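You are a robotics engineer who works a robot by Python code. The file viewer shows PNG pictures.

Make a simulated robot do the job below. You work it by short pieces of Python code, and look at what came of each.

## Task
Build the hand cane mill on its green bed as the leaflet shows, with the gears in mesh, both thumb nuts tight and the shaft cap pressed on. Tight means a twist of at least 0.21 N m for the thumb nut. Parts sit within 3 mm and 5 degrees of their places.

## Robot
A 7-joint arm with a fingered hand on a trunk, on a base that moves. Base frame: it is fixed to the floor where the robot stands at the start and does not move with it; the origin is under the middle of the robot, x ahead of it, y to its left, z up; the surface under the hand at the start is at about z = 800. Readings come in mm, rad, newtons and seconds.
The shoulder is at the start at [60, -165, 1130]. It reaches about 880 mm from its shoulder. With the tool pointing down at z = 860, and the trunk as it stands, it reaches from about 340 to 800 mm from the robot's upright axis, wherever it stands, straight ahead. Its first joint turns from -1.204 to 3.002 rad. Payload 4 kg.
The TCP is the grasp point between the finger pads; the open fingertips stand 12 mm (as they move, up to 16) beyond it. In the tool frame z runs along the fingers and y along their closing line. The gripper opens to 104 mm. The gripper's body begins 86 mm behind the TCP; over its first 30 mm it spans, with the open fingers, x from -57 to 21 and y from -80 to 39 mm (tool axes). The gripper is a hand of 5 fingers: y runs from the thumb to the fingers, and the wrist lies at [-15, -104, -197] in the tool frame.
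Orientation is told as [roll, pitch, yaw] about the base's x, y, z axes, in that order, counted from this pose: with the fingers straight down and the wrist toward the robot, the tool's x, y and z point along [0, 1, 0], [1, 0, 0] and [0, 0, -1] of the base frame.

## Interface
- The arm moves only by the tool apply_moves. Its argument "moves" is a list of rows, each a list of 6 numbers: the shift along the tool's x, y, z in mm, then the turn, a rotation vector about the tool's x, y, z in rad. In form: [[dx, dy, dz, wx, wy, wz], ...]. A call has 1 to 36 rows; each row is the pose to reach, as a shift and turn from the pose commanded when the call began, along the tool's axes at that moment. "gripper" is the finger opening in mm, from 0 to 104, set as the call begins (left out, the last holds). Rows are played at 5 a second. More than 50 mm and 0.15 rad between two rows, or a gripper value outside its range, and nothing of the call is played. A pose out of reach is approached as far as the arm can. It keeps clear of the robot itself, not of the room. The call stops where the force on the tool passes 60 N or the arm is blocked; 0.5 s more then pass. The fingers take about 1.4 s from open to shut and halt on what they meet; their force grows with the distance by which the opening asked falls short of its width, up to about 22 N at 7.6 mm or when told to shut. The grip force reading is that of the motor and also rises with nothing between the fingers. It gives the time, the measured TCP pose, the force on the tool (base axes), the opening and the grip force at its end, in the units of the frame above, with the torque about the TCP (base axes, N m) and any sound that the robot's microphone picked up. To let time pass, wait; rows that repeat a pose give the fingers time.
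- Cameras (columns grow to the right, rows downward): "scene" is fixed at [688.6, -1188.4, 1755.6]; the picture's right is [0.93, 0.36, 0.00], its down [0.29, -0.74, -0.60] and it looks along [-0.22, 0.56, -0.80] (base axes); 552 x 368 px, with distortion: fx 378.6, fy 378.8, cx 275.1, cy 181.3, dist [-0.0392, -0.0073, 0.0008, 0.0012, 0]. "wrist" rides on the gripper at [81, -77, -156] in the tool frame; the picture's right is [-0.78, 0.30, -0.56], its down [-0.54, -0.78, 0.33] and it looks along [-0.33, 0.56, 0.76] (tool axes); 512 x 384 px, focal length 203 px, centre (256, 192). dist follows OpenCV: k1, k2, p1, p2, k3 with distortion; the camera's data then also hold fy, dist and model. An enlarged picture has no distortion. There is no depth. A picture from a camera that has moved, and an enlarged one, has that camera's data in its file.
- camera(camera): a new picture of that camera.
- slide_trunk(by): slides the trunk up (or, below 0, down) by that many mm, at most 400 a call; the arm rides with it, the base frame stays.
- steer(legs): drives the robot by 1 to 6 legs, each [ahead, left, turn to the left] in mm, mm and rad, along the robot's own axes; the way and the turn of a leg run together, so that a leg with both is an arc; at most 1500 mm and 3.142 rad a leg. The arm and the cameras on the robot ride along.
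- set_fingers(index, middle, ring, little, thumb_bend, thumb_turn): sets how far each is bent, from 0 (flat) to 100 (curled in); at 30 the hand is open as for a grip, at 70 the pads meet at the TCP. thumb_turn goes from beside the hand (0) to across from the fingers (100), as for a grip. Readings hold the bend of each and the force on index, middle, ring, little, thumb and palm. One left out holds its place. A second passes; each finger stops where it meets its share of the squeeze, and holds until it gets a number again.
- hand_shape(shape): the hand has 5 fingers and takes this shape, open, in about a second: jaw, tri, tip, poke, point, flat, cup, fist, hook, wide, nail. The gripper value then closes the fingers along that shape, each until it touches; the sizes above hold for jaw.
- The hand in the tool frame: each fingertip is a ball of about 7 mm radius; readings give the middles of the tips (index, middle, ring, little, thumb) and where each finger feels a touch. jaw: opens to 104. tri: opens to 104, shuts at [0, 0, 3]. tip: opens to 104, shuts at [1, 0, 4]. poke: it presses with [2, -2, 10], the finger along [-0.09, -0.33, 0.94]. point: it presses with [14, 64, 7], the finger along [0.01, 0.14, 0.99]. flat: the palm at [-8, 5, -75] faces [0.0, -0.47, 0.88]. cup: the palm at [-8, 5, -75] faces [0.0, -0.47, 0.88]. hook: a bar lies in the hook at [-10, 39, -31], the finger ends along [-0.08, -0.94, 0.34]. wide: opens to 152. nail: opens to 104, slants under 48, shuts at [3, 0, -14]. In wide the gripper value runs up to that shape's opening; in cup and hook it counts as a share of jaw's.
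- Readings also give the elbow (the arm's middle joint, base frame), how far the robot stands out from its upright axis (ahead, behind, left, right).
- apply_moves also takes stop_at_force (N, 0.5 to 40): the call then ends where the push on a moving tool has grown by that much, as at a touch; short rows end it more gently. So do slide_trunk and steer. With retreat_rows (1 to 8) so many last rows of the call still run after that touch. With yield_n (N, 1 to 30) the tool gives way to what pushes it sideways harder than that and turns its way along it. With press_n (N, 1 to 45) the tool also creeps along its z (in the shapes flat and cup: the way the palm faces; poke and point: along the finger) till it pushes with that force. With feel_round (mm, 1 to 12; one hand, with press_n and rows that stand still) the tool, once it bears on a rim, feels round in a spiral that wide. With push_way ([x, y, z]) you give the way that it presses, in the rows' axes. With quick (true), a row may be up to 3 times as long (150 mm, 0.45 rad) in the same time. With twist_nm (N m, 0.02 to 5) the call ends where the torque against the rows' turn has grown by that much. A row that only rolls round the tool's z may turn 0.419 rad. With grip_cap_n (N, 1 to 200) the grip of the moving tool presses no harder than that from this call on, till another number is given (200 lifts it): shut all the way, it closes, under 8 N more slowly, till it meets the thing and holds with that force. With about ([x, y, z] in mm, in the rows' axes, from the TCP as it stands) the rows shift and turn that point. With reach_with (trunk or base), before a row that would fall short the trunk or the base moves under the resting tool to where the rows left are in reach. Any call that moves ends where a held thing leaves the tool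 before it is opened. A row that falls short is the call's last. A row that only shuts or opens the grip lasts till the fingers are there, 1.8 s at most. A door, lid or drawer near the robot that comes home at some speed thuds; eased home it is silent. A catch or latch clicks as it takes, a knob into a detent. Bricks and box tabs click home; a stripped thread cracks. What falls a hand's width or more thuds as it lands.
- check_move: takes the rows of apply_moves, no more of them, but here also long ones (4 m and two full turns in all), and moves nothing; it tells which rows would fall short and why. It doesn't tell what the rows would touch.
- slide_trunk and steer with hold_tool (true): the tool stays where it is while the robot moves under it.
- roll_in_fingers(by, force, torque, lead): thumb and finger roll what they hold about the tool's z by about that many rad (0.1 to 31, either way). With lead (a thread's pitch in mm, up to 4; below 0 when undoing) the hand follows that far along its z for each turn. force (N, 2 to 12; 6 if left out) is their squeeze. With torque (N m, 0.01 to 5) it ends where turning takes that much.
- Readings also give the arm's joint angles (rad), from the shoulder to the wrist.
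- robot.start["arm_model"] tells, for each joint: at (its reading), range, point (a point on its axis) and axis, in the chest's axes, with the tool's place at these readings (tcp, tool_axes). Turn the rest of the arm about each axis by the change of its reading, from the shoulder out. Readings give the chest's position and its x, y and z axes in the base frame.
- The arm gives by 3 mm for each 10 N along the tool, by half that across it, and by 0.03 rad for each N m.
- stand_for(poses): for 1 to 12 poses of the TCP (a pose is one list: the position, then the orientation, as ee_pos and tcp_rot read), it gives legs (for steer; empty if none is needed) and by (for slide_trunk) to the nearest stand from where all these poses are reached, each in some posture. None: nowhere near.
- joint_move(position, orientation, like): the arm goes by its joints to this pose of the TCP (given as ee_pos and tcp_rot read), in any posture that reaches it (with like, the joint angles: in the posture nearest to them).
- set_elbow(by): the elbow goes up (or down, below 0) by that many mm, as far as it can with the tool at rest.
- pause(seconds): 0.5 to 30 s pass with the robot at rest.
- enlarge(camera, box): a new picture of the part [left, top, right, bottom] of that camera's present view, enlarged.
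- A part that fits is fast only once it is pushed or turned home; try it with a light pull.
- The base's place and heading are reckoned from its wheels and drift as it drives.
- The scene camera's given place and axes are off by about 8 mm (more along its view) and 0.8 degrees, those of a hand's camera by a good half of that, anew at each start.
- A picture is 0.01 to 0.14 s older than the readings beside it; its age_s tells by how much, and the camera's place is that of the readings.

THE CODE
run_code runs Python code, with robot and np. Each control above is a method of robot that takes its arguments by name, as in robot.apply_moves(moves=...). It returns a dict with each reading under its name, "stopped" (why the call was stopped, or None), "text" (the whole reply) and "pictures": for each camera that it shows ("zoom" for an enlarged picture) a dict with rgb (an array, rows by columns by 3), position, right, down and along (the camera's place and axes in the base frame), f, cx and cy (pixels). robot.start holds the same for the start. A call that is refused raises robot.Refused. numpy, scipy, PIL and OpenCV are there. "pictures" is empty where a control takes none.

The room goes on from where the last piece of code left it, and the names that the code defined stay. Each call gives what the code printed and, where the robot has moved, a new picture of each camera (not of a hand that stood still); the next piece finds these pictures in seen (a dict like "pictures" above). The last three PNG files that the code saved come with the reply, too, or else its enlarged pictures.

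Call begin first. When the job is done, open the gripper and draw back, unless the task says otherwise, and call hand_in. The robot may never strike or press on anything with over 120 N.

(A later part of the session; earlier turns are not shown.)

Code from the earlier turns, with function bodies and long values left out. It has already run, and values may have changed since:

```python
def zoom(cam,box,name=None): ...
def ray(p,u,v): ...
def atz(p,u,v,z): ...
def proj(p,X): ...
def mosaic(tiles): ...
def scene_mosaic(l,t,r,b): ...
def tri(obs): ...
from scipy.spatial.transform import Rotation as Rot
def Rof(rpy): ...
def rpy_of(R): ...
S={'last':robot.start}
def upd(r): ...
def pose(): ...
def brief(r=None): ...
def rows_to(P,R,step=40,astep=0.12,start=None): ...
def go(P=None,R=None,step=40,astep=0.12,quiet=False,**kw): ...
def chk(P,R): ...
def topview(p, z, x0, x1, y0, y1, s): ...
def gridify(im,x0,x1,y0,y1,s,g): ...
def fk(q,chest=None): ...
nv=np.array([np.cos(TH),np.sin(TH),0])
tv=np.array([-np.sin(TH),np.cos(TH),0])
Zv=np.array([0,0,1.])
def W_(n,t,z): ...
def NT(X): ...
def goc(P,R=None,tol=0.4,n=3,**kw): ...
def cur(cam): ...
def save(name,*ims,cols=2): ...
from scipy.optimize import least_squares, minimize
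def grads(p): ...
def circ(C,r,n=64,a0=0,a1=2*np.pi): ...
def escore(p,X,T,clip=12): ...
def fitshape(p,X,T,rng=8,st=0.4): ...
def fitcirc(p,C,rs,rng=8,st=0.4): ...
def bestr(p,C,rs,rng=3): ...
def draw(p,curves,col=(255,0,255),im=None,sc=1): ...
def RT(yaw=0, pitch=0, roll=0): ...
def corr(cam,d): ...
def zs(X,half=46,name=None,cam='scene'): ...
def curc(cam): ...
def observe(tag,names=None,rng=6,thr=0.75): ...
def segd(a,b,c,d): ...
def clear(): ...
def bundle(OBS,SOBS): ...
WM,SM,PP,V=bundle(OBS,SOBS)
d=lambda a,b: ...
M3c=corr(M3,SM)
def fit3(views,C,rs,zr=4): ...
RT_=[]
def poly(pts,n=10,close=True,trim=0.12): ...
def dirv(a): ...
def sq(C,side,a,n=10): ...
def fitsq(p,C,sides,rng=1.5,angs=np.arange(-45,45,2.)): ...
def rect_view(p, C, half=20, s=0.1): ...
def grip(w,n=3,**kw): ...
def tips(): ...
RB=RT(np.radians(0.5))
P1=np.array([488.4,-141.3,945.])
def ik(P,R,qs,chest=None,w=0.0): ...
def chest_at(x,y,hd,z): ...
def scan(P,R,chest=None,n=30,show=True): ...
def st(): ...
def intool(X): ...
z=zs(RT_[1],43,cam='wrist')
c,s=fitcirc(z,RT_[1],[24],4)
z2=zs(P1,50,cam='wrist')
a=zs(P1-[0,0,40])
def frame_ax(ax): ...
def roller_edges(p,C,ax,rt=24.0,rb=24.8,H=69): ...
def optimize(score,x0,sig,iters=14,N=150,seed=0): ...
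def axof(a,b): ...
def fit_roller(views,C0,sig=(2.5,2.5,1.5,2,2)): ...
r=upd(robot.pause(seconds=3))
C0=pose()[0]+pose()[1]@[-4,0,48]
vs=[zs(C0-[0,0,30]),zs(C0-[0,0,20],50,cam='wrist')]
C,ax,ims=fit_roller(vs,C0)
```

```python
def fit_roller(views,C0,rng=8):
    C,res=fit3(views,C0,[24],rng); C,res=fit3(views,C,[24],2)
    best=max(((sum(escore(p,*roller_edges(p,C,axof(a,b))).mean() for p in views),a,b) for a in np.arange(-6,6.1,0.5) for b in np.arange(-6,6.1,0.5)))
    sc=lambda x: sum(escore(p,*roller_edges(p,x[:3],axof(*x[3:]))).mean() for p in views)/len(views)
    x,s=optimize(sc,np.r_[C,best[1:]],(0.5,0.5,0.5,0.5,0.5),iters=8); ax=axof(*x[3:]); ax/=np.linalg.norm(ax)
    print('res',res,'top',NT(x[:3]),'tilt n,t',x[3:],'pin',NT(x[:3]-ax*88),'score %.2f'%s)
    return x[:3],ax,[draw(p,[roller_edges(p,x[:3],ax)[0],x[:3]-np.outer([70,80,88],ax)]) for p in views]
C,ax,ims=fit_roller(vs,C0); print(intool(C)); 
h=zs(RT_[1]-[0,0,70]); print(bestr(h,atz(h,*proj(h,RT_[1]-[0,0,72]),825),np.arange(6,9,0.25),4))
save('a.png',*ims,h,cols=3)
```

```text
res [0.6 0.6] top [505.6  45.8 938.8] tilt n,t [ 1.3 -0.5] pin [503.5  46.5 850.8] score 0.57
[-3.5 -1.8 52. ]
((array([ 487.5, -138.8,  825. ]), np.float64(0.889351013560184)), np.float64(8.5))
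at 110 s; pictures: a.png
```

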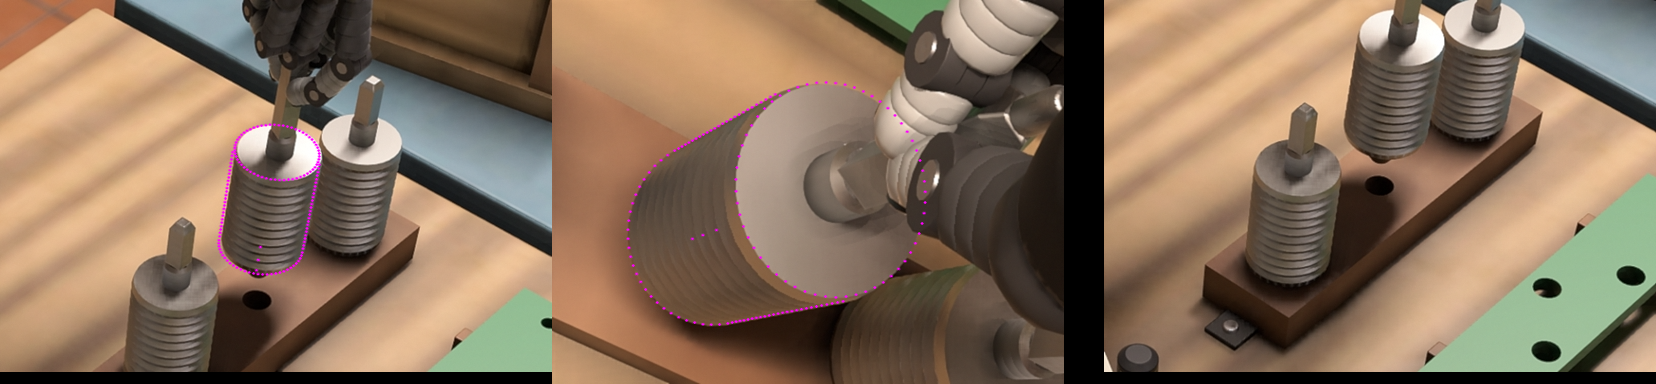

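```python
def path(pts,R=None,step=8,**kw):
    p,Rc=pose(); R=Rc if R is None else R
    pts=np.vstack([p]+[np.asarray(x,float) for x in pts]); L=np.r_[0,np.cumsum(np.linalg.norm(np.diff(pts,axis=0),axis=1))]
    w=Rot.from_matrix(Rc.T@R).as_rotvec()
    n=int(min(36,max(4,np.ceil(1.5*L[-1]/step),np.ceil(1.5*np.linalg.norm(w)/0.1)))); u=np.arange(1,n+1)/n; u=u*u*(3-2*u)
    rows=[list(map(float,np.r_[Rc.T@(np.array([np.interp(x*L[-1],L,pts[:,k]) for k in range(3)])-p),w*x])) for x in u]
    r=upd(robot.apply_moves(moves=rows,**kw)); brief(r); return r
off=pose()[0]-(C-ax*88); print(off)
path([W_(570,49,997)],RB); print(S['last']['fingertips'])
path([W_(570,-140,997)],RB); st(); print(S['last']['fingertips'])
```

```text
[  4.9   0.7 140. ]
t 112.6 pos [546.4, -164.8, 997.8] rot [0.001, -0.005, -0.366] F [0.2, -0.2, -10.5] T [0.04, -0.05, -0.02] w 0.0 gf 22.2 ff [3.4, 18.6, 0.0, 0.1, 18.3, 0.0] stop None
[[7.7, -1.7, 2.2], [-8.3, 8.7, 3.3], [-26.4, -5.2, -64.8], [-37.2, -4.9, -69.9], [-0.4, -8.3, 1.5]]
t 120.1 pos [479.2, -340.7, 995.0] rot [-0.002, 0.001, -0.362] F [-0.9, 0.3, -10.3] T [0.01, -0.01, -0.02] w 0.0 gf 22.4 ff [0.0, 17.0, 0.0, 0.1, 18.6, 0.1] stop None
q [1.337, 1.312, -1.932, 1.979, 0.489, -0.913, 1.559] {'fore': 145, 'upper': 283, 'cam': 145, 'elbow': array([ 329., -397., 1356.]), 'chest': 1387.4} []
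[[6.0, -4.4, -0.1], [-8.3, 8.7, 3.3], [-26.4, -5.2, -64.8], [-37.2, -4.9, -69.9], [-0.5, -8.8, 2.8]]
at 120 s; pictures: scene, wrist
```

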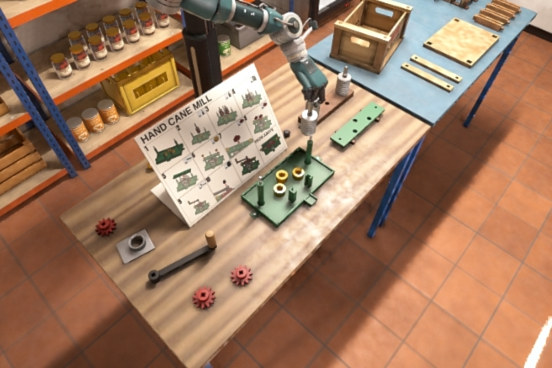

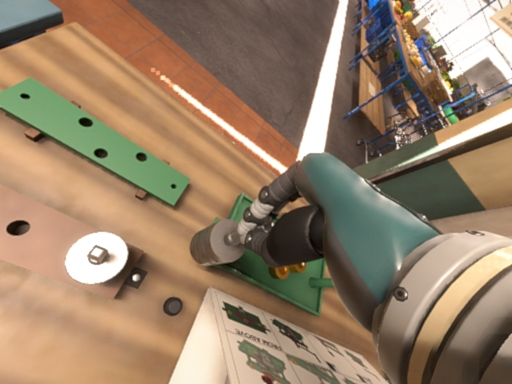

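```python
B0=PP['b0']
tgt=np.r_[B0[:2]+off[:2],995]
path([W_(572,-250,995),tgt],RB,step=9); st(); print(S['last']['fingertips'])
upd(robot.pause(seconds=1))
def see_roller(ct):
    C0=pose()[0]+pose()[1]@ct
    vs=[zs(C0-[0,0,40]),zs(C0-[0,0,25],55,cam='wrist')]
    C,ax,ims=fit_roller(vs,C0,5); print('in tool',intool(C)); return C,ax,ims
C,ax,ims=see_roller([-3.5,-1.8,52]); print('target',NT(B0)); save('a.png',*ims)
```

```text
t 126.7 pos [459.1, -513.8, 995.3] rot [0.001, 0.002, -0.371] F [-1.5, 0.1, -10.7] T [0.0, -0.01, -0.01] w 0.0 gf 21.2 ff [0.0, 16.5, 0.0, 0.0, 18.4, 0.1] stop None
q [1.297, 1.538, -1.881, 1.669, 0.822, -0.51, 1.04] {'fore': 169, 'upper': 319, 'cam': 171, 'elbow': array([ 265., -439., 1375.]), 'chest': 1388.8} []
[[6.0, -4.4, -0.1], [-9.4, 8.2, 3.5], [-26.4, -5.2, -64.8], [-37.2, -4.9, -69.9], [-0.2, -8.4, 3.4]]
res [0.4 0.4] top [ 614.8 -311.1  941.2] tilt n,t [ 0.9 -0.6] pin [ 613.4 -310.3  853.2] score 0.66
in tool [-3.7 -0.2 55.5]
target [ 613.5 -309.9  834.4]
at 128 s; pictures: scene, wrist, a.png
```

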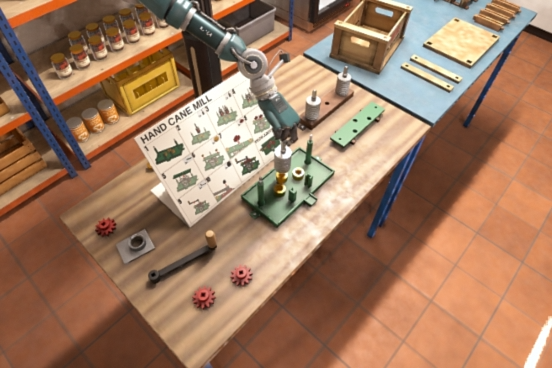

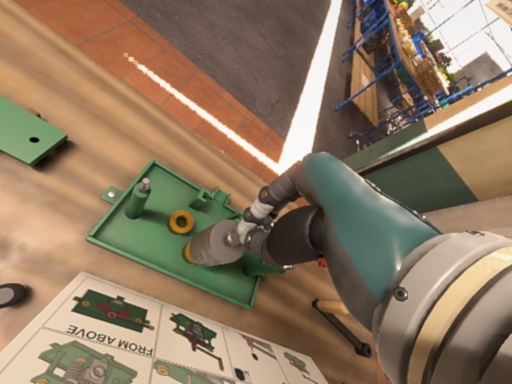

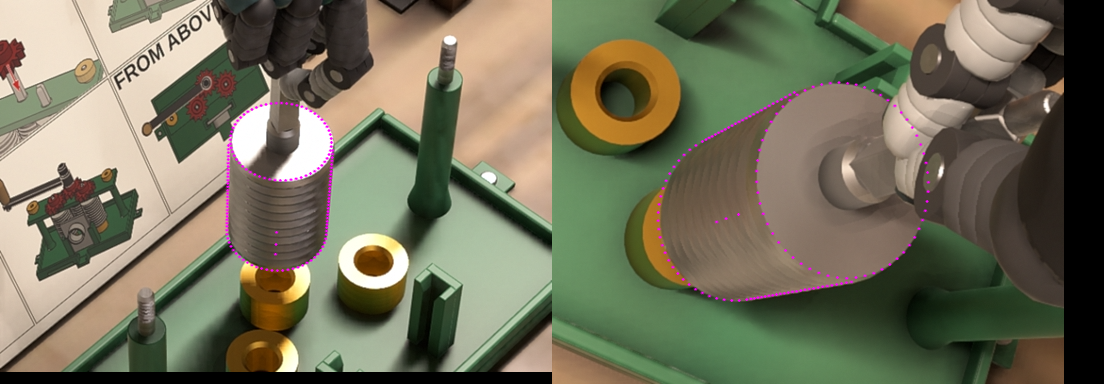

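```python
r=go(pose()[0]+[0,0,-44],step=4,stop_at_force=9); st()
r=upd(robot.pause(seconds=0.6)); brief(r)
C,ax,ims=see_roller([-3.5,-0.2,53]); save('a.png',*ims)
```

```text
t 130.9 pos [459.3, -513.3, 958.1] rot [-0.001, 0.002, -0.371] F [-1.2, 0.2, -6.8] T [0.02, -0.01, -0.01] w 0.4 gf 22.0 ff [0.0, 17.5, 0.0, 0.0, 19.1, 0.0] stop stopped in row 12: the force on the tool changed by as much as was asked; the commanded pose now lies on the row's line, as far along as the tool got
q [1.234, 1.459, -1.934, 1.583, 0.682, -0.424, 1.211] {'fore': 146, 'upper': 305, 'cam': 151, 'elbow': array([ 291., -424., 1368.]), 'chest': 1389.6} []
t 131.5 pos [459.5, -513.3, 958.1] rot [-0.001, 0.002, -0.371] F [-0.3, -0.2, -6.7] T [0.01, -0.03, 0.02] w 0.4 gf 21.7 ff [0.0, 17.5, 0.0, 0.0, 19.2, 0.1] stop None
res [0.8 0.8] top [ 614.7 -310.1  903.8] tilt n,t [ 1.2 -0.4] pin [ 612.9 -309.5  815.8] score 0.55
in tool [-2.6 -1.7 54.3]
at 132 s; pictures: scene, wrist, a.png
```

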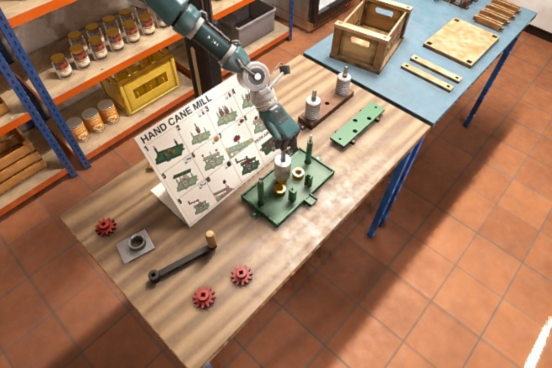

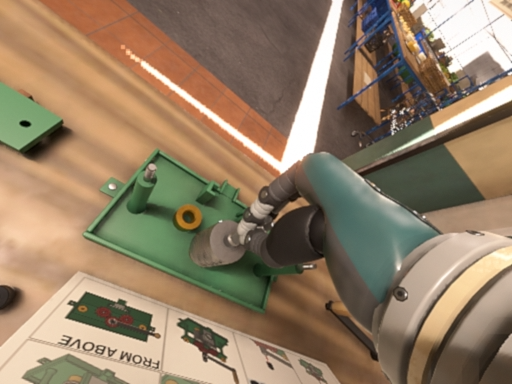

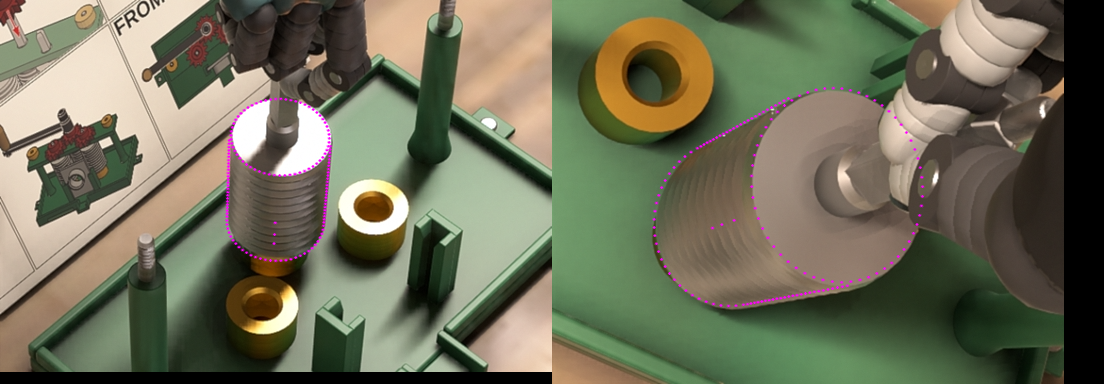

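```python
go(pose()[0]+[0,0,-2],step=1)
grip(40,5); go(pose()[0]+[0,0,60],step=15); upd(robot.pause(seconds=0.5))
C0=np.r_[B0[:2],904.4]
vs=[zs(C0+[0,0,0]),zs(C0+[0,0,10],50,cam='wrist')]
C,ax,ims=fit_roller(vs,C0,3)
z=zs(C0+[0,0,60],43,cam='wrist')
save('a.png',*ims,rect_view(z,C0+[0,0,65],15,0.08),cols=3)
```

```text
t 132.3 pos [459.3, -513.1, 957.9] rot [0.001, 0.002, -0.371] F [-0.6, 0.6, -2.3] T [0.02, 0.0, 0.04] w 0.4 gf 21.8 ff [0.1, 16.3, 0.0, 0.0, 19.2, 0.0] stop None
t 135.6 pos [460.3, -513.9, 959.3] rot [-0.001, 0.002, -0.371] F [-0.7, 0.0, 0.1] T [0.03, -0.01, -0.03] w 40.2 gf 0.1 ff [0.0, 0.0, 0.0, 0.1, 0.0, 0.0] stop None
t 137.0 pos [460.6, -511.2, 1016.5] rot [-0.001, 0.002, -0.371] F [-0.4, -0.1, -0.5] T [-0.01, 0.01, -0.02] w 40.2 gf 0.0 ff [0.0, 0.0, 0.0, 0.0, 0.0, 0.1] stop None
res [0.7 0.7] top [ 613.6 -310.4  904.3] tilt n,t [-0.2  0.1] pin [ 613.9 -310.6  816.3] score 0.64
at 137 s; pictures: scene, wrist, a.png
```

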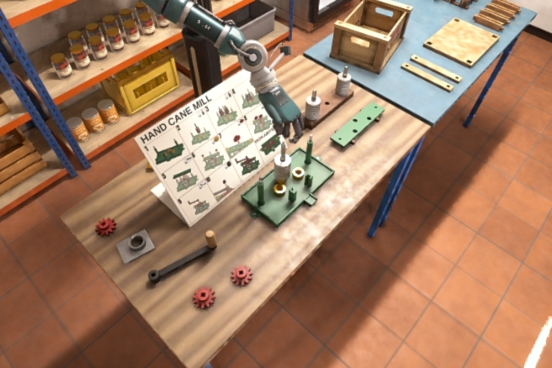

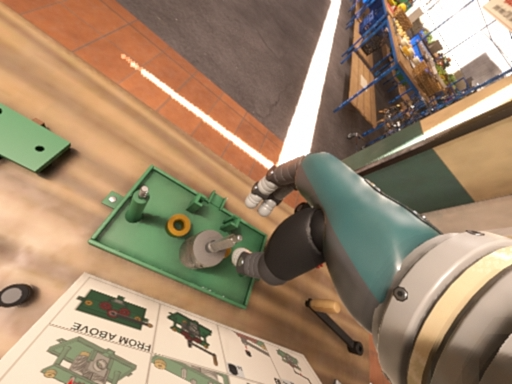

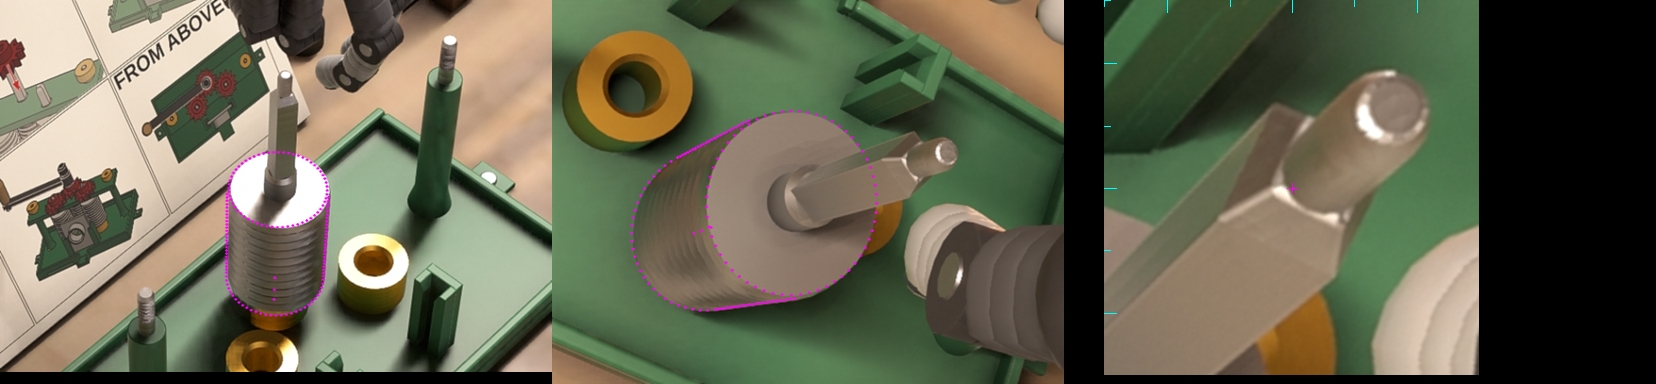

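```python
def RH(psi,roll=0,pitch=0): return RT(np.radians(psi))@Rot.from_euler('yx',[-roll,pitch],degrees=True).as_matrix()
go(W_(600,-300,1060),RB); go(W_(560,-100,1060),RB); 
grip(72)
Pp=RT_[0]+[0,0,-11]; Rp=RH(-15,12)
go(Pp+[0,0,90],Rp); st(); upd(robot.set_elbow(by=50)); st()
goc(Pp+[0,0,40],Rp,tol=0.8); st()
goc(Pp,Rp,tol=0.8,stop_at_force=5); st(); print([NT(x) for x in tips()])
save('a.png',zs(Pp),zs(Pp,70,cam='wrist'))
```

```text
t 138.3 pos [446.3, -501.0, 1058.3] rot [-0.003, -0.002, -0.372] F [0.5, 0.8, -0.3] T [0.01, 0.01, -0.01] w 40.2 gf 0.0 ff [0.0, 0.0, 0.0, 0.1, 0.0, 0.0] stop None
t 139.9 pos [482.0, -301.7, 1064.0] rot [-0.004, -0.002, -0.374] F [0.0, 0.5, -0.8] T [0.0, -0.03, 0.02] w 40.2 gf 0.1 ff [0.1, 0.0, 0.1, 0.0, 0.0, 0.0] stop None
t 141.2 pos [482.7, -302.6, 1065.4] rot [-0.003, -0.001, -0.372] F [0.2, 0.0, 0.3] T [0.01, -0.02, 0.05] w 70.8 gf 0.0 ff [0.0, 0.1, 0.0, 0.0, 0.0, 0.1] stop None
t 143.2 pos [456.9, -221.9, 974.6] rot [-0.199, 0.0, -0.636] F [-0.9, 0.4, 1.0] T [0.03, 0.0, -0.03] w 71.0 gf 0.1 ff [0.0, 0.1, 0.0, 0.0, 0.0, 0.1] stop None
q [1.22, 0.864, -1.857, 2.0, 0.555, -1.595, 1.936] {'fore': 168, 'upper': 228, 'cam': 222, 'elbow': array([ 410., -279., 1304.]), 'chest': 1387.8} []
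q [1.459, 0.785, -2.166, 1.998, 0.66, -1.485, 2.094] {'fore': 192, 'upper': 281, 'cam': 222, 'elbow': array([ 433., -250., 1355.]), 'chest': 1389.5} []
t 147.6 pos [457.8, -222.8, 924.6] rot [-0.208, -0.008, -0.636] F [-0.2, 0.1, 0.0] T [-0.01, 0.0, -0.04] w 71.0 gf 0.1 ff [0.1, 0.0, 0.1, 0.0, 0.0, 0.0] stop None
q [1.339, 0.721, -2.178, 1.869, 0.586, -1.429, 2.138] {'fore': 163, 'upper': 247, 'cam': 207, 'elbow': array([ 433., -234., 1320.]), 'chest': 1392.7} []
t 151.0 pos [456.4, -221.9, 886.0] rot [-0.212, 0.003, -0.642] F [0.6, 0.4, -0.8] T [0.03, 0.0, -0.02] w 71.0 gf 0.0 ff [0.0, 0.0, 0.0, 0.1, 0.0, 0.1] stop None
q [1.232, 0.696, -2.136, 1.77, 0.539, -1.391, 2.131] {'fore': 139, 'upper': 216, 'cam': 204, 'elbow': array([ 429., -228., 1289.]), 'chest': 1390.6} []
[array([549. , -41.4, 879.7]), array([545.2, -57.4, 884.3]), array([495.7, -48. , 946. ]), array([491.7, -57. , 953.8]), array([463.2, -26.8, 883. ])]
at 151 s; pictures: scene, wrist, a.png
```

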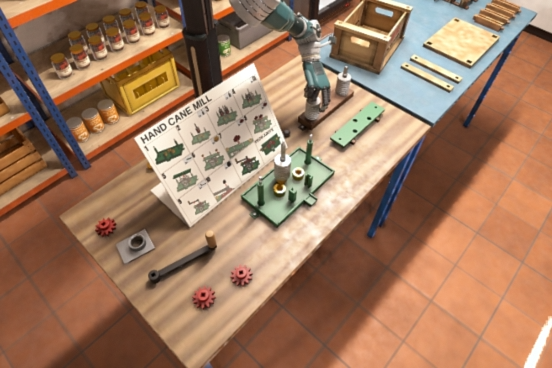

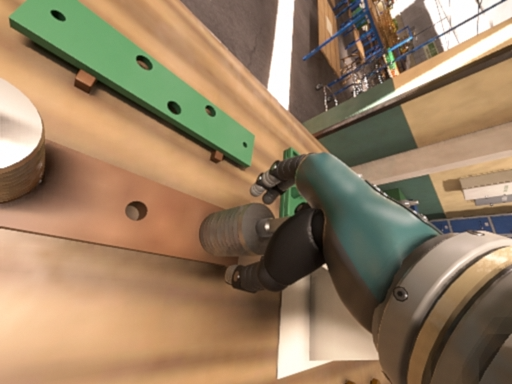

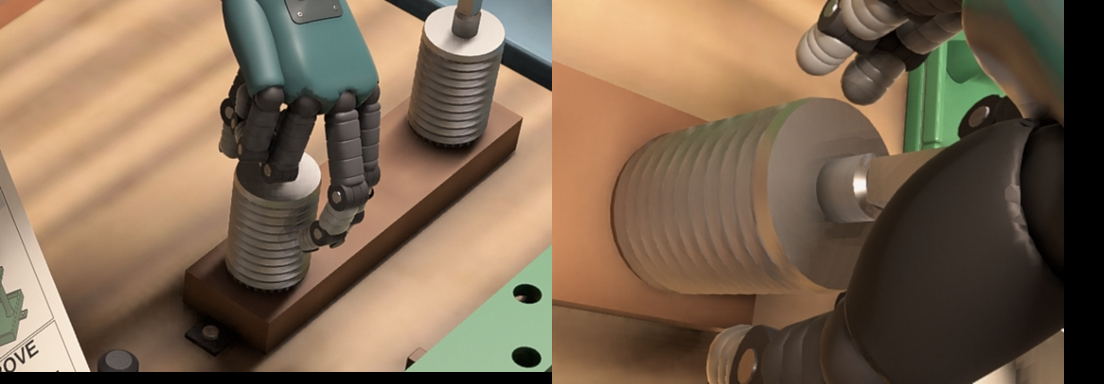

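```python
r=grip(0,6); print(r['fingertips'])
r=go(pose()[0]+[0,0,12],step=4); r=upd(robot.pause(seconds=1)); brief(r); print(r['fingertips'])
r=go(pose()[0]+[0,0,30],step=8); r=upd(robot.pause(seconds=0.5)); brief(r); print(r['fingertips'])
ct=pose()[1].T@np.array([0,0,9.])
C,ax,ims=see_roller(ct); save('a.png',*ims)
```

```text
t 153.6 pos [456.1, -222.0, 886.0] rot [-0.205, 0.003, -0.637] F [1.6, 0.4, 0.4] T [0.01, 0.03, 0.04] w 39.4 gf 21.5 ff [10.5, 10.4, 0.1, 0.0, 21.1, 0.0] stop None
[[8.6, 27.3, 3.9], [-9.2, 28.4, 4.0], [-25.1, -5.9, -65.1], [-37.1, -5.9, -69.7], [0.1, -29.2, 2.3]]
t 154.9 pos [457.1, -224.8, 896.5] rot [-0.204, 0.004, -0.638] F [-0.1, -0.9, -8.6] T [0.0, -0.01, 0.01] w 38.9 gf 21.5 ff [9.6, 10.3, 0.1, 0.0, 19.9, 0.0] stop None
t 155.9 pos [456.5, -223.4, 897.3] rot [-0.204, 0.004, -0.638] F [0.0, 0.0, -9.8] T [-0.01, 0.0, 0.03] w 38.9 gf 21.7 ff [9.5, 10.3, 0.0, 0.0, 19.9, 0.1] stop None
[[8.6, 27.3, 3.9], [-9.3, 27.8, 4.4], [-25.7, -3.9, -65.1], [-37.1, -5.9, -69.7], [1.0, -28.3, 3.3]]
t 157.0 pos [454.9, -222.4, 927.4] rot [-0.206, 0.002, -0.642] F [0.4, 0.0, -9.6] T [0.02, 0.0, 0.01] w 38.4 gf 22.3 ff [9.4, 10.8, 0.1, 0.0, 20.1, 0.1] stop None
t 157.5 pos [455.3, -222.2, 927.4] rot [-0.206, 0.002, -0.642] F [0.0, 0.4, -9.5] T [-0.03, -0.02, 0.0] w 38.4 gf 22.0 ff [9.4, 10.9, 0.0, 0.1, 20.0, 0.1] stop None
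[[8.6, 27.3, 3.9], [-9.1, 27.9, 4.6], [-25.7, -3.9, -65.1], [-37.1, -5.9, -69.7], [-0.4, -28.8, 2.9]]
res [0.4 0.4] top [504.9 -39.1 937.9] tilt n,t [-0.2  0.2] pin [505.2 -39.4 849.9] score 0.58
in tool [ -2.8  -0.1 -10.1]
at 158 s; pictures: scene, wrist, a.png
```

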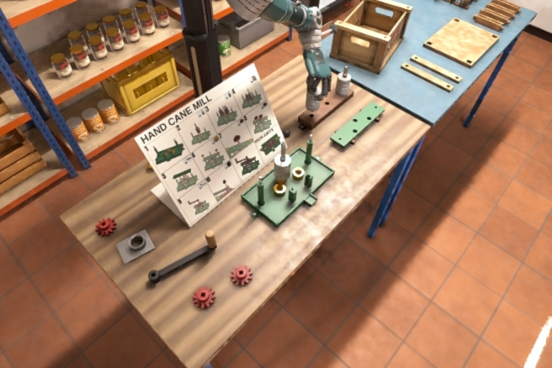

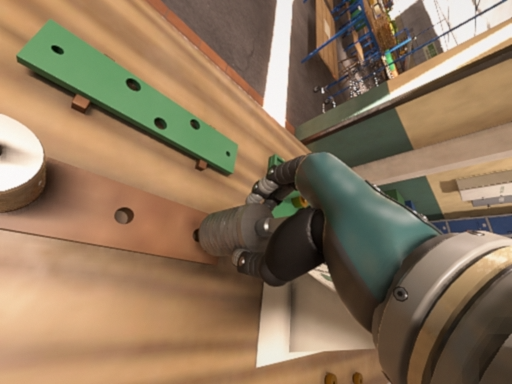

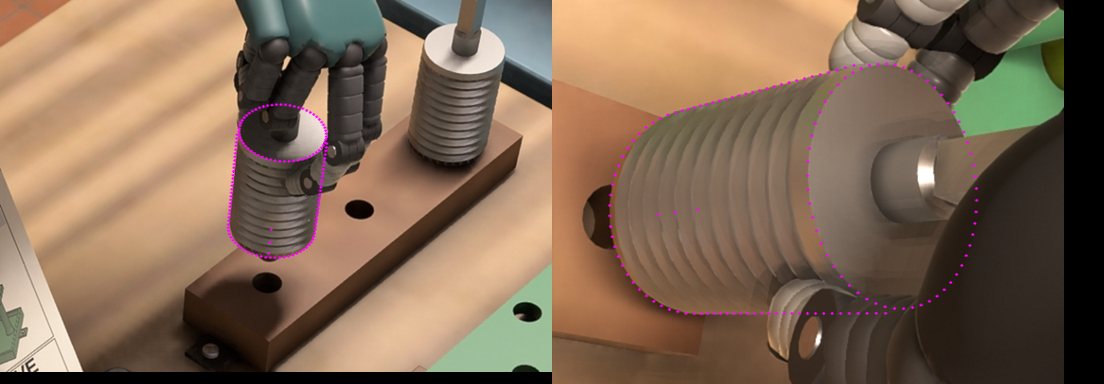

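```python
ct=intool(C); B2=PP['b2']; Rq=RH(-10,12)
path([W_(520,-39,965),W_(690,-90,965)],Rq,step=14); st()
path([W_(690,-267,965),np.r_[B2[:2],965]+tv*0.5+nv*3],Rq,step=14); st()
goc(np.r_[B2[:2],925]+tv*0.5,Rq,tol=0.8,stop_at_force=5); st()
upd(robot.pause(seconds=0.5))
C,ax,ims=see_roller(ct); print('target',NT(B2)); save('a.png',*ims,zs(pose()[0]+[0,0,50]),cols=3)
```

```text
t 163.2 pos [610.1, -339.6, 965.0] rot [-0.207, -0.001, -0.556] F [0.3, -0.7, -10.0] T [0.0, -0.02, 0.01] w 38.4 gf 21.2 ff [9.6, 10.9, 0.1, 0.0, 19.9, 0.0] stop None
q [1.408, 0.799, -2.047, 1.396, 0.747, -1.044, 1.564] {'fore': 220, 'upper': 271, 'cam': 267, 'elbow': array([ 429., -256., 1345.]), 'chest': 1395.5} []
t 168.3 pos [500.6, -484.5, 966.0] rot [-0.206, 0.0, -0.545] F [0.6, -0.4, -9.4] T [0.0, -0.03, -0.03] w 36.7 gf 22.0 ff [11.9, 11.9, 0.0, 0.1, 20.3, 0.1] stop None
q [1.391, 1.234, -2.077, 1.583, 0.59, -0.852, 1.468] {'fore': 175, 'upper': 290, 'cam': 183, 'elbow': array([ 347., -380., 1366.]), 'chest': 1398.7} []
t 172.0 pos [499.0, -485.0, 924.6] rot [-0.211, -0.003, -0.556] F [-1.0, 0.4, -10.8] T [0.0, -0.02, 0.01] w 36.8 gf 22.3 ff [11.8, 12.3, 0.0, 0.0, 20.8, 0.0] stop None
q [1.283, 1.169, -2.065, 1.499, 0.522, -0.806, 1.571] {'fore': 152, 'upper': 270, 'cam': 167, 'elbow': array([ 363., -362., 1347.]), 'chest': 1398.7} []
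res [1.1 1.1] top [ 641.9 -265.8  933.3] tilt n,t [0.5 0.3] pin [ 641.1 -266.3  845.3] score 0.46
in tool [-1.3 -0.9 -8.6]
target [ 643.  -267.   834.2]
at 173 s; pictures: scene, wrist, a.png
```

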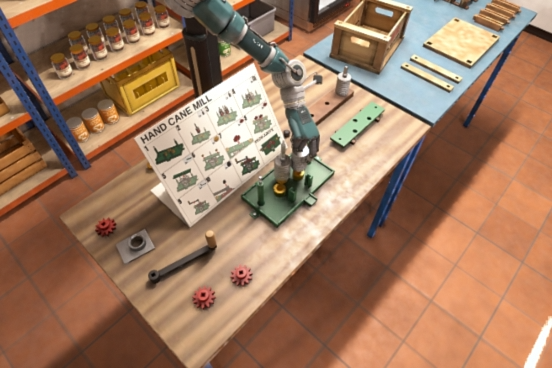

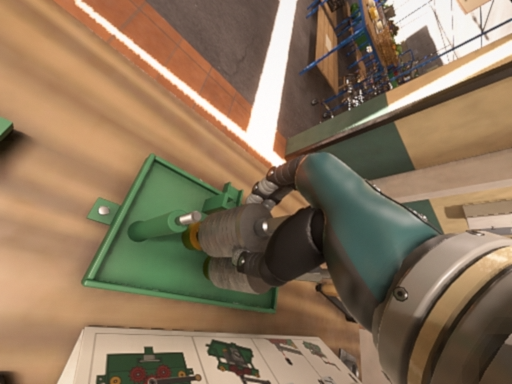

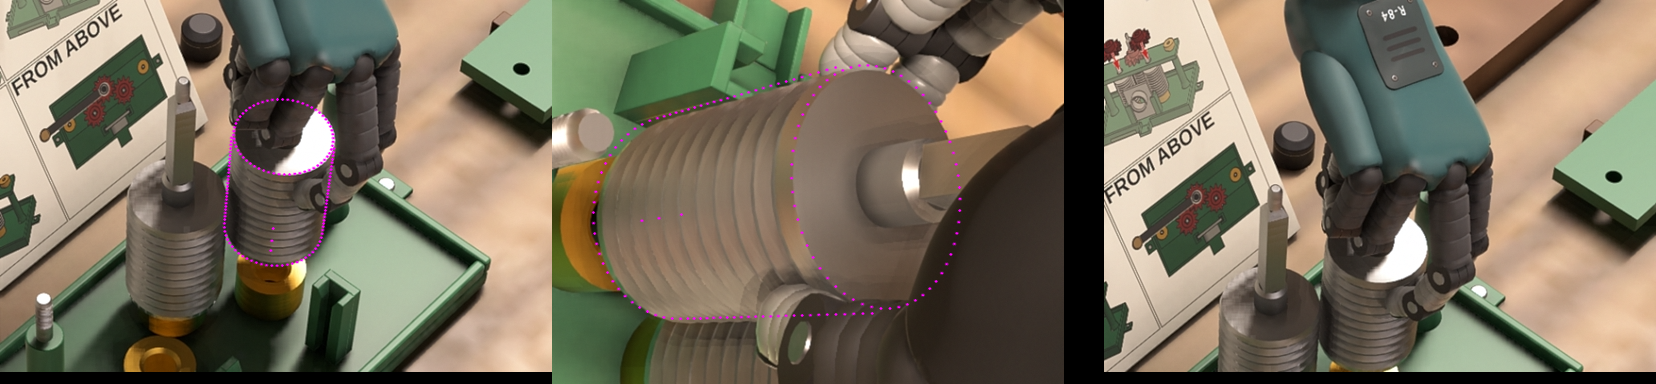

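```python
go(pose()[0]+nv*1.2-tv*0.5-Zv*3,step=2)
r=go(pose()[0]+[0,0,-32],step=4,stop_at_force=11); st()
r=upd(robot.pause(seconds=0.6)); brief(r)
C,ax,ims=see_roller(ct); save('a.png',*ims,zs(pose()[0]+[0,0,50]),cols=3)
```

```text
t 173.2 pos [498.1, -484.6, 922.2] rot [-0.211, -0.003, -0.556] F [0.8, 0.6, -10.7] T [0.03, -0.04, -0.03] w 36.8 gf 21.8 ff [11.7, 12.3, 0.0, 0.0, 20.8, 0.0] stop None
t 175.6 pos [500.2, -485.9, 895.8] rot [-0.211, -0.003, -0.556] F [-0.2, -0.9, -3.8] T [-0.01, -0.01, 0.0] w 37.7 gf 21.5 ff [10.3, 11.7, 0.0, 0.1, 21.4, 0.0] stop stopped in row 8: the force on the tool changed by as much as was asked; the commanded pose now lies on the row's line, as far along as the tool got
q [1.204, 1.101, -2.063, 1.4, 0.485, -0.752, 1.641] {'fore': 140, 'upper': 257, 'cam': 164, 'elbow': array([ 371., -348., 1334.]), 'chest': 1401.2} []
t 176.2 pos [500.3, -485.7, 895.9] rot [-0.211, -0.003, -0.556] F [-1.2, -2.6, -4.9] T [0.02, -0.02, -0.03] w 37.7 gf 21.7 ff [10.5, 11.8, 0.0, 0.0, 21.5, 0.1] stop None
res [0.4 0.4] top [ 642.9 -265.8  904.4] tilt n,t [0.1 0.9] pin [ 642.8 -267.1  816.4] score 0.48
in tool [-1.1 -1.5 -8.5]
at 176 s; pictures: scene, wrist, a.png
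```

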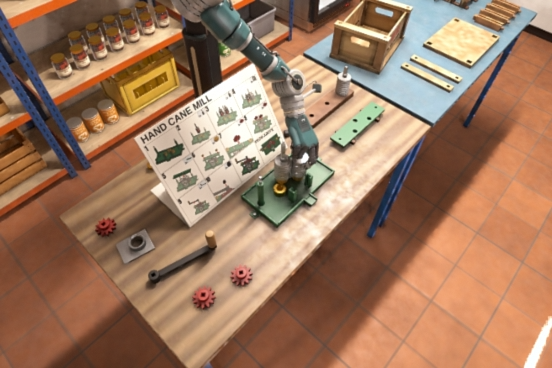

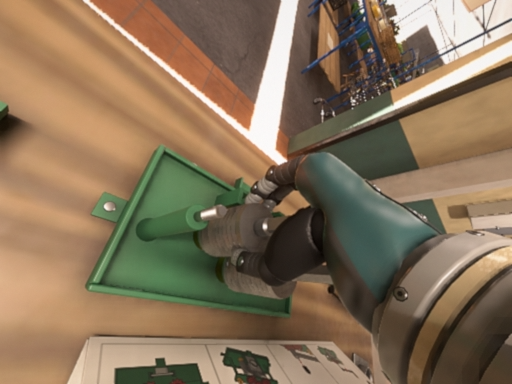

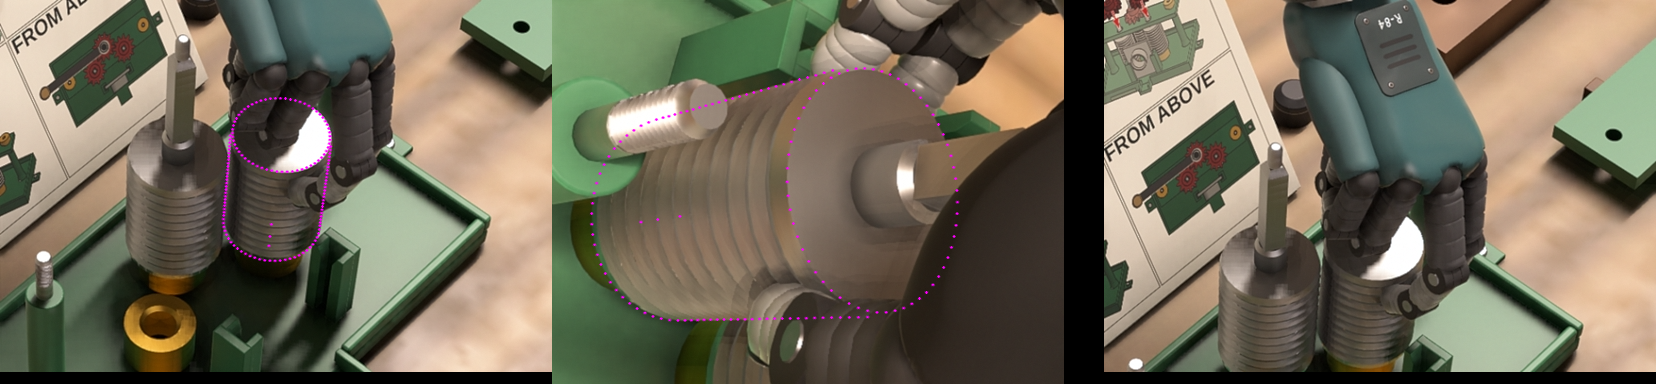

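```python
print('crate',NT(atz(M3c,863,118,790)),NT(atz(M3c,566,15,790)))
go(pose()[0]+[0,0,-1.5],step=1)
grip(66,4); go(pose()[0]+[0,0,70],step=12,stop_at_force=5); go(pose()[0]+[0,0,70])
a=zs(B2+[0,0,70])
Pp=RT_[2]+[0,0,-12]; Rp=RH(25,8)
go(W_(580,-50,1040),RH(0,8),gripper=72); st()
print(chk(Pp,Rp))
go(Pp+[0,0,100],Rp); st()
save('a.png',a)
```

```text
crate [524.8 370.9 790. ] [307.  321.8 790. ]
t 177.0 pos [500.5, -486.1, 895.6] rot [-0.211, -0.003, -0.556] F [-2.8, -1.8, -2.3] T [0.01, 0.02, -0.04] w 37.8 gf 21.7 ff [10.2, 11.8, 0.0, 0.0, 22.3, 0.0] stop None
t 179.9 pos [500.9, -484.8, 896.0] rot [-0.211, -0.004, -0.556] F [1.3, 0.0, -0.2] T [0.02, -0.04, -0.01] w 67.6 gf 0.1 ff [0.0, 0.0, 0.0, 0.0, 0.1, 0.0] stop None
t 183.7 pos [501.8, -485.5, 961.6] rot [-0.213, -0.003, -0.556] F [-0.1, 0.0, 0.2] T [0.02, 0.04, 0.0] w 67.6 gf 0.1 ff [0.0, 0.0, 0.0, 0.0, 0.0, 0.0] stop None
t 184.6 pos [502.0, -483.2, 1033.3] rot [-0.211, -0.004, -0.556] F [0.1, -0.1, 0.1] T [-0.02, -0.03, 0.0] w 67.6 gf 0.0 ff [0.1, 0.0, 0.1, 0.0, 0.1, 0.0] stop None
t 186.3 pos [521.0, -262.5, 1038.0] rot [-0.144, 0.003, -0.379] F [0.4, 0.0, -0.5] T [-0.01, -0.04, -0.02] w 72.5 gf 0.1 ff [0.1, 0.0, 0.1, 0.0, 0.1, 0.0] stop None
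q [1.468, 1.014, -1.958, 1.958, 0.623, -1.25, 1.599] {'fore': 221, 'upper': 297, 'cam': 236, 'elbow': array([ 401., -321., 1375.]), 'chest': 1398.3} []
every row is in reach
fingertips at the last pose, as now bent (base frame): [[560.0, -49.0, 885.0], [561.0, -66.0, 887.0], [512.0, -77.0, 948.0], [511.0, -88.0, 956.0], [474.0, -62.0, 886.0]]
t 188.1 pos [517.7, -61.6, 988.6] rot [-0.137, -0.003, 0.063] F [0.7, -0.1, -0.3] T [0.02, 0.0, 0.02] w 72.5 gf 0.0 ff [0.0, 0.0, 0.0, 0.0, 0.0, 0.0] stop None
q [1.347, 0.574, -1.979, 1.871, 0.485, -1.211, 1.599] {'fore': 231, 'upper': 259, 'cam': 307, 'elbow': array([ 445., -184., 1329.]), 'chest': 1402.2} []
at 188 s; pictures: scene, wrist, a.png
```

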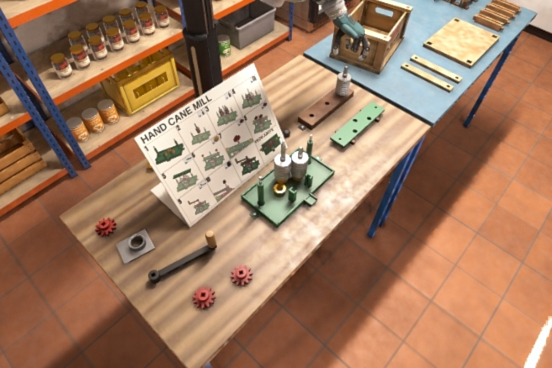

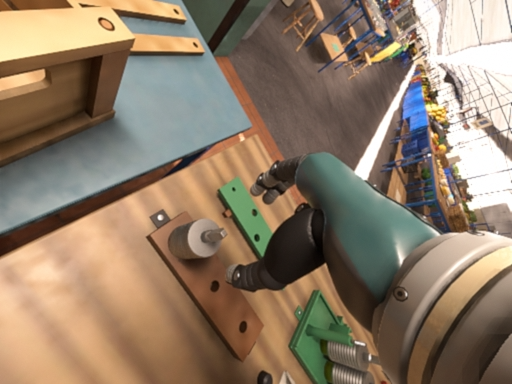

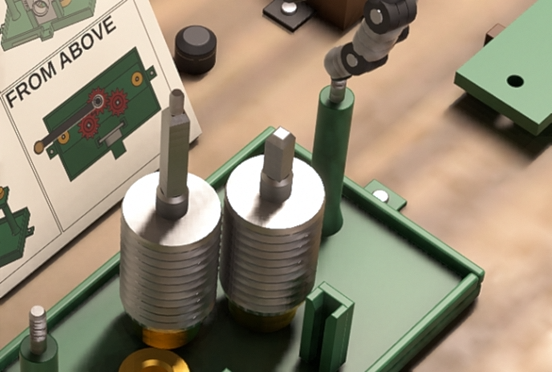

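```python
goc(Pp+[0,0,40],Rp,tol=0.8); goc(Pp,Rp,tol=0.8,stop_at_force=5); st()
r=grip(0,6); print(r['fingertips'])
r=go(pose()[0]+[0,0,12],step=4); r=upd(robot.pause(seconds=0.5)); brief(r); print(r['fingertips'])
r=go(pose()[0]+[0,0,30],step=8); r=upd(robot.pause(seconds=0.5)); brief(r); print(r['fingertips'])
ct=pose()[1].T@np.array([0,0,10.])
C,ax,ims=see_roller(ct); save('a.png',*ims)
```

```text
t 190.8 pos [521.7, -58.4, 925.4] rot [-0.143, 0.003, 0.055] F [-0.5, -0.3, 0.3] T [0.01, -0.02, -0.04] w 72.5 gf 0.1 ff [0.0, 0.0, 0.0, 0.0, 0.1, 0.1] stop None
t 194.5 pos [519.5, -60.5, 886.8] rot [-0.139, 0.004, 0.064] F [0.0, -0.2, 0.2] T [0.03, 0.01, 0.04] w 72.5 gf 0.0 ff [0.1, 0.1, 0.0, 0.1, 0.0, 0.0] stop None
q [1.159, 0.473, -2.019, 1.607, 0.34, -1.072, 1.66] {'fore': 177, 'upper': 199, 'cam': 291, 'elbow': array([ 429., -158., 1270.]), 'chest': 1400.9} []
t 196.9 pos [519.4, -60.6, 886.4] rot [-0.139, 0.004, 0.064] F [2.1, -0.5, -0.7] T [0.0, -0.05, 0.03] w 38.0 gf 22.1 ff [10.9, 11.5, 0.0, 0.1, 21.1, 0.0] stop None
[[8.7, 26.3, 4.3], [-9.2, 27.0, 3.8], [-24.9, -7.2, -63.4], [-36.6, -7.2, -68.1], [0.3, -30.3, 3.0]]
t 198.1 pos [519.5, -58.4, 898.0] rot [-0.141, 0.003, 0.059] F [1.6, -0.5, -9.6] T [-0.03, -0.12, 0.02] w 37.1 gf 22.1 ff [10.5, 10.9, 0.0, 0.0, 19.8, 0.0] stop None
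t 198.6 pos [519.5, -58.9, 898.3] rot [-0.14, 0.006, 0.063] F [1.0, -0.2, -10.4] T [0.0, -0.06, 0.0] w 37.1 gf 22.3 ff [10.3, 10.8, 0.0, 0.0, 19.8, 0.0] stop None
[[8.7, 26.3, 4.3], [-9.2, 27.0, 3.8], [-24.6, -4.9, -65.3], [-36.8, -6.3, -69.5], [1.2, -30.0, 3.3]]
t 199.8 pos [518.1, -58.7, 927.6] rot [-0.14, 0.008, 0.062] F [-0.2, 0.0, -10.1] T [0.0, 0.02, -0.02] w 37.0 gf 21.8 ff [10.1, 10.5, 0.0, 0.0, 20.2, 0.0] stop None
t 200.3 pos [517.8, -58.8, 927.2] rot [-0.14, 0.008, 0.062] F [-0.3, -0.2, -9.2] T [0.01, 0.0, 0.02] w 37.0 gf 22.1 ff [9.9, 10.5, 0.0, 0.0, 20.2, 0.1] stop None
[[8.7, 26.3, 4.3], [-8.5, 26.2, 4.6], [-24.6, -4.9, -65.3], [-36.8, -6.3, -69.5], [1.2, -30.0, 3.3]]
res [0.1 0.1] top [502.2 137.1 937.8] tilt n,t [-0.2 -0.7] pin [502.4 138.1 849.8] score 0.61
in tool [ -0.6  -0.5 -10.6]
at 200 s; pictures: scene, wrist, a.png
```

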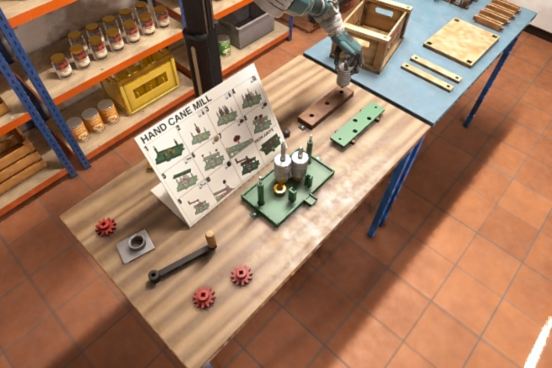

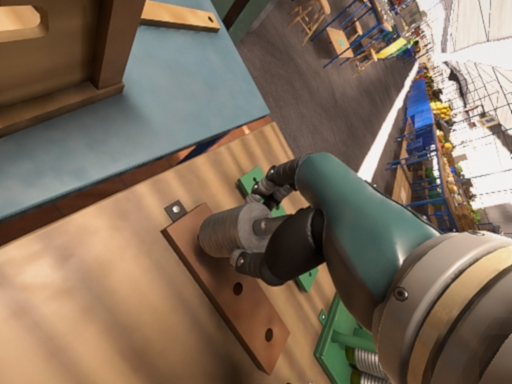

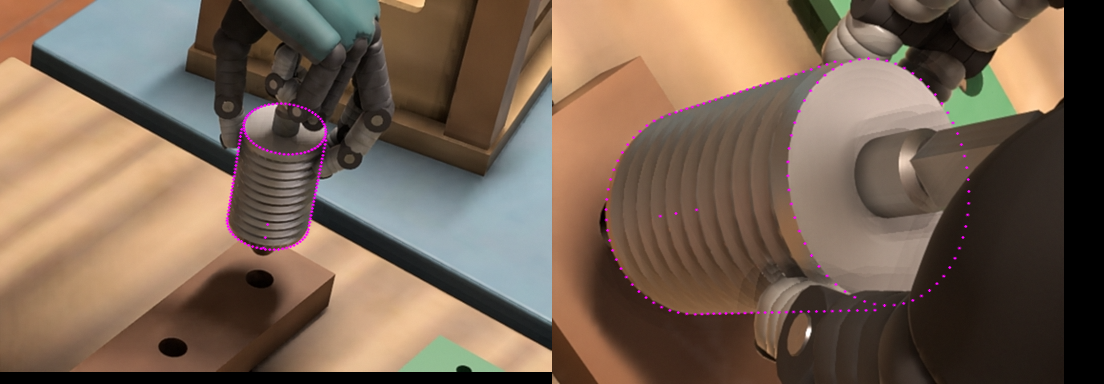

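```python
ct=intool(C); B1=PP['b1']; Rq=RH(20,8)
path([W_(510,130,980),W_(705,0,980)],Rq,step=16); st()
path([W_(705,-355,980)],Rq,step=16); st()
path([np.r_[B1[:2],975]-tv*3+nv*2],Rq,step=12); st()
goc(np.r_[B1[:2],924]-tv*1+nv*0.5,Rq,tol=0.8,stop_at_force=5); st()
upd(robot.pause(seconds=0.5))
C,ax,ims=see_roller(ct); print('target',NT(B1)); save('a.png',*ims,zs(pose()[0]+[0,0,50]),cols=3)
```

```text
t 206.6 pos [656.5, -260.8, 982.1] rot [-0.136, -0.004, -0.03] F [0.4, 0.5, -9.3] T [0.03, -0.01, 0.04] w 37.0 gf 22.5 ff [10.2, 10.4, 0.1, 0.1, 20.4, 0.0] stop None
q [1.398, 0.754, -1.995, 1.351, 0.757, -0.696, 1.161] {'fore': 239, 'upper': 280, 'cam': 292, 'elbow': array([ 435., -239., 1353.]), 'chest': 1405.2} []
t 214.4 pos [523.5, -590.7, 981.2] rot [-0.142, -0.002, -0.028] F [0.6, 0.2, -9.8] T [0.0, 0.0, 0.01] w 36.9 gf 21.9 ff [10.3, 10.5, 0.0, 0.1, 20.5, 0.0] stop None
q [1.281, 1.295, -1.946, 1.122, 1.841, -0.288, -0.283] {'fore': 207, 'upper': 293, 'cam': 219, 'elbow': array([ 331., -396., 1367.]), 'chest': 1402.3} []
t 217.1 pos [467.9, -566.4, 975.1] rot [-0.133, 0.003, -0.029] F [-0.2, 0.4, -9.6] T [0.03, -0.04, -0.01] w 36.7 gf 22.3 ff [10.7, 10.8, 0.0, 0.0, 20.2, 0.0] stop None
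q [1.316, 1.438, -2.023, 1.368, 1.421, -0.229, 0.122] {'fore': 175, 'upper': 311, 'cam': 160, 'elbow': array([ 296., -422., 1376.]), 'chest': 1403.3} []
t 222.6 pos [468.6, -565.4, 924.4] rot [-0.137, -0.002, -0.035] F [-0.6, 0.2, -9.0] T [0.02, -0.05, 0.02] w 36.7 gf 21.9 ff [10.6, 10.8, 0.0, 0.1, 20.1, 0.1] stop None
q [1.154, 1.335, -2.0, 1.255, 1.306, -0.099, 0.293] {'fore': 145, 'upper': 287, 'cam': 155, 'elbow': array([ 317., -403., 1357.]), 'chest': 1403.3} []
res [0.7 0.7] top [ 643.5 -352.2  931.7] tilt n,t [ 0.6 -1.1] pin [ 642.5 -350.5  843.7] score 0.45
in tool [-0.6 -0.5 -7.1]
target [ 643.8 -352.2  834.4]
at 223 s; pictures: scene, wrist, a.png
```

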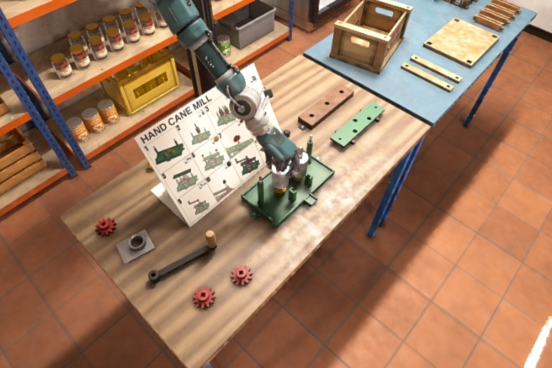

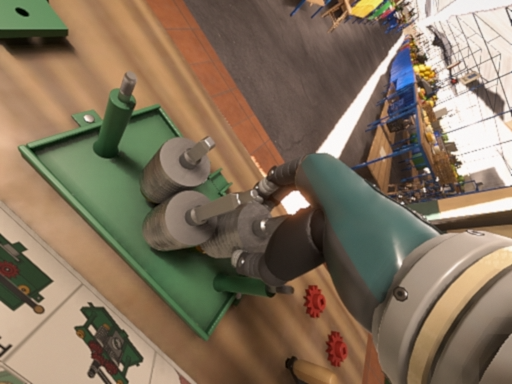

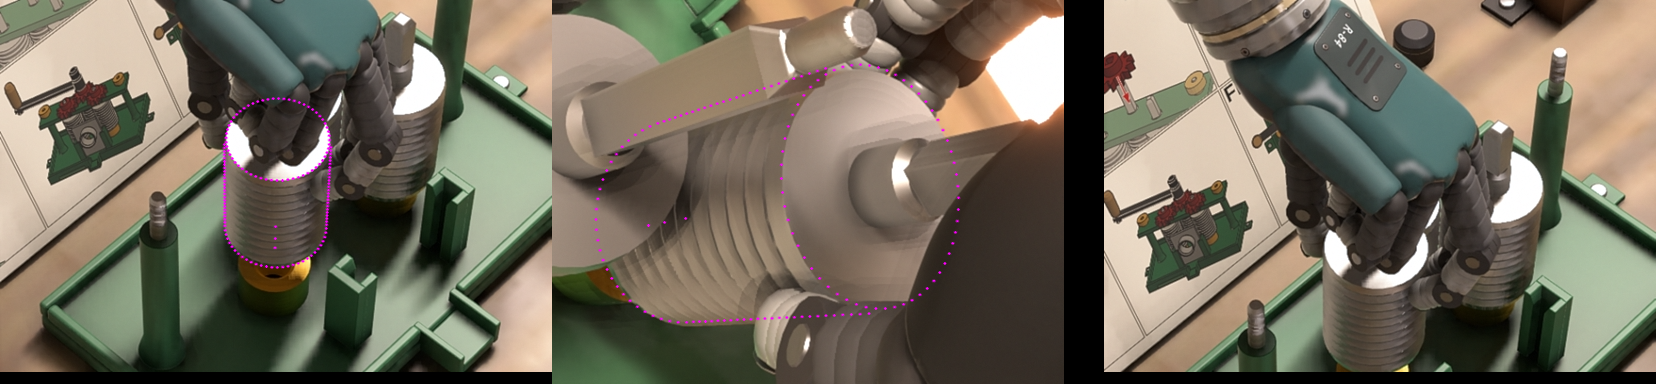

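```python
r=go(pose()[0]+[0,0,-33]+nv*0.6-tv*0.6,step=4,stop_at_force=11); st()
r=upd(robot.pause(seconds=0.6)); brief(r)
C,ax,ims=see_roller([-0.6,-0.5,-7.5]); save('a.png',*ims,zs(pose()[0]+[0,0,50]),cols=3)
```

```text
t 225.6 pos [468.0, -565.6, 896.2] rot [-0.139, -0.004, -0.035] F [0.2, 1.5, -1.6] T [0.0, 0.02, -0.02] w 36.5 gf 22.2 ff [10.5, 10.9, 0.1, 0.1, 20.7, 0.0] stop None
q [1.133, 1.251, -2.089, 1.154, 1.408, -0.005, 0.262] {'fore': 131, 'upper': 269, 'cam': 156, 'elbow': array([ 332., -385., 1342.]), 'chest': 1404.5} []
t 226.2 pos [468.5, -567.8, 895.7] rot [-0.139, -0.002, -0.035] F [0.0, 1.2, -5.2] T [-0.02, 0.0, 0.01] w 36.5 gf 22.0 ff [10.8, 10.8, 0.0, 0.1, 20.8, 0.0] stop None
res [0.8 0.8] top [ 643.7 -352.4  903.8] tilt n,t [ 0.4 -1.1] pin [ 643.1 -350.7  815.8] score 0.40
in tool [ 1.5 -0.4 -8.4]
at 226 s; pictures: scene, wrist, a.png
```

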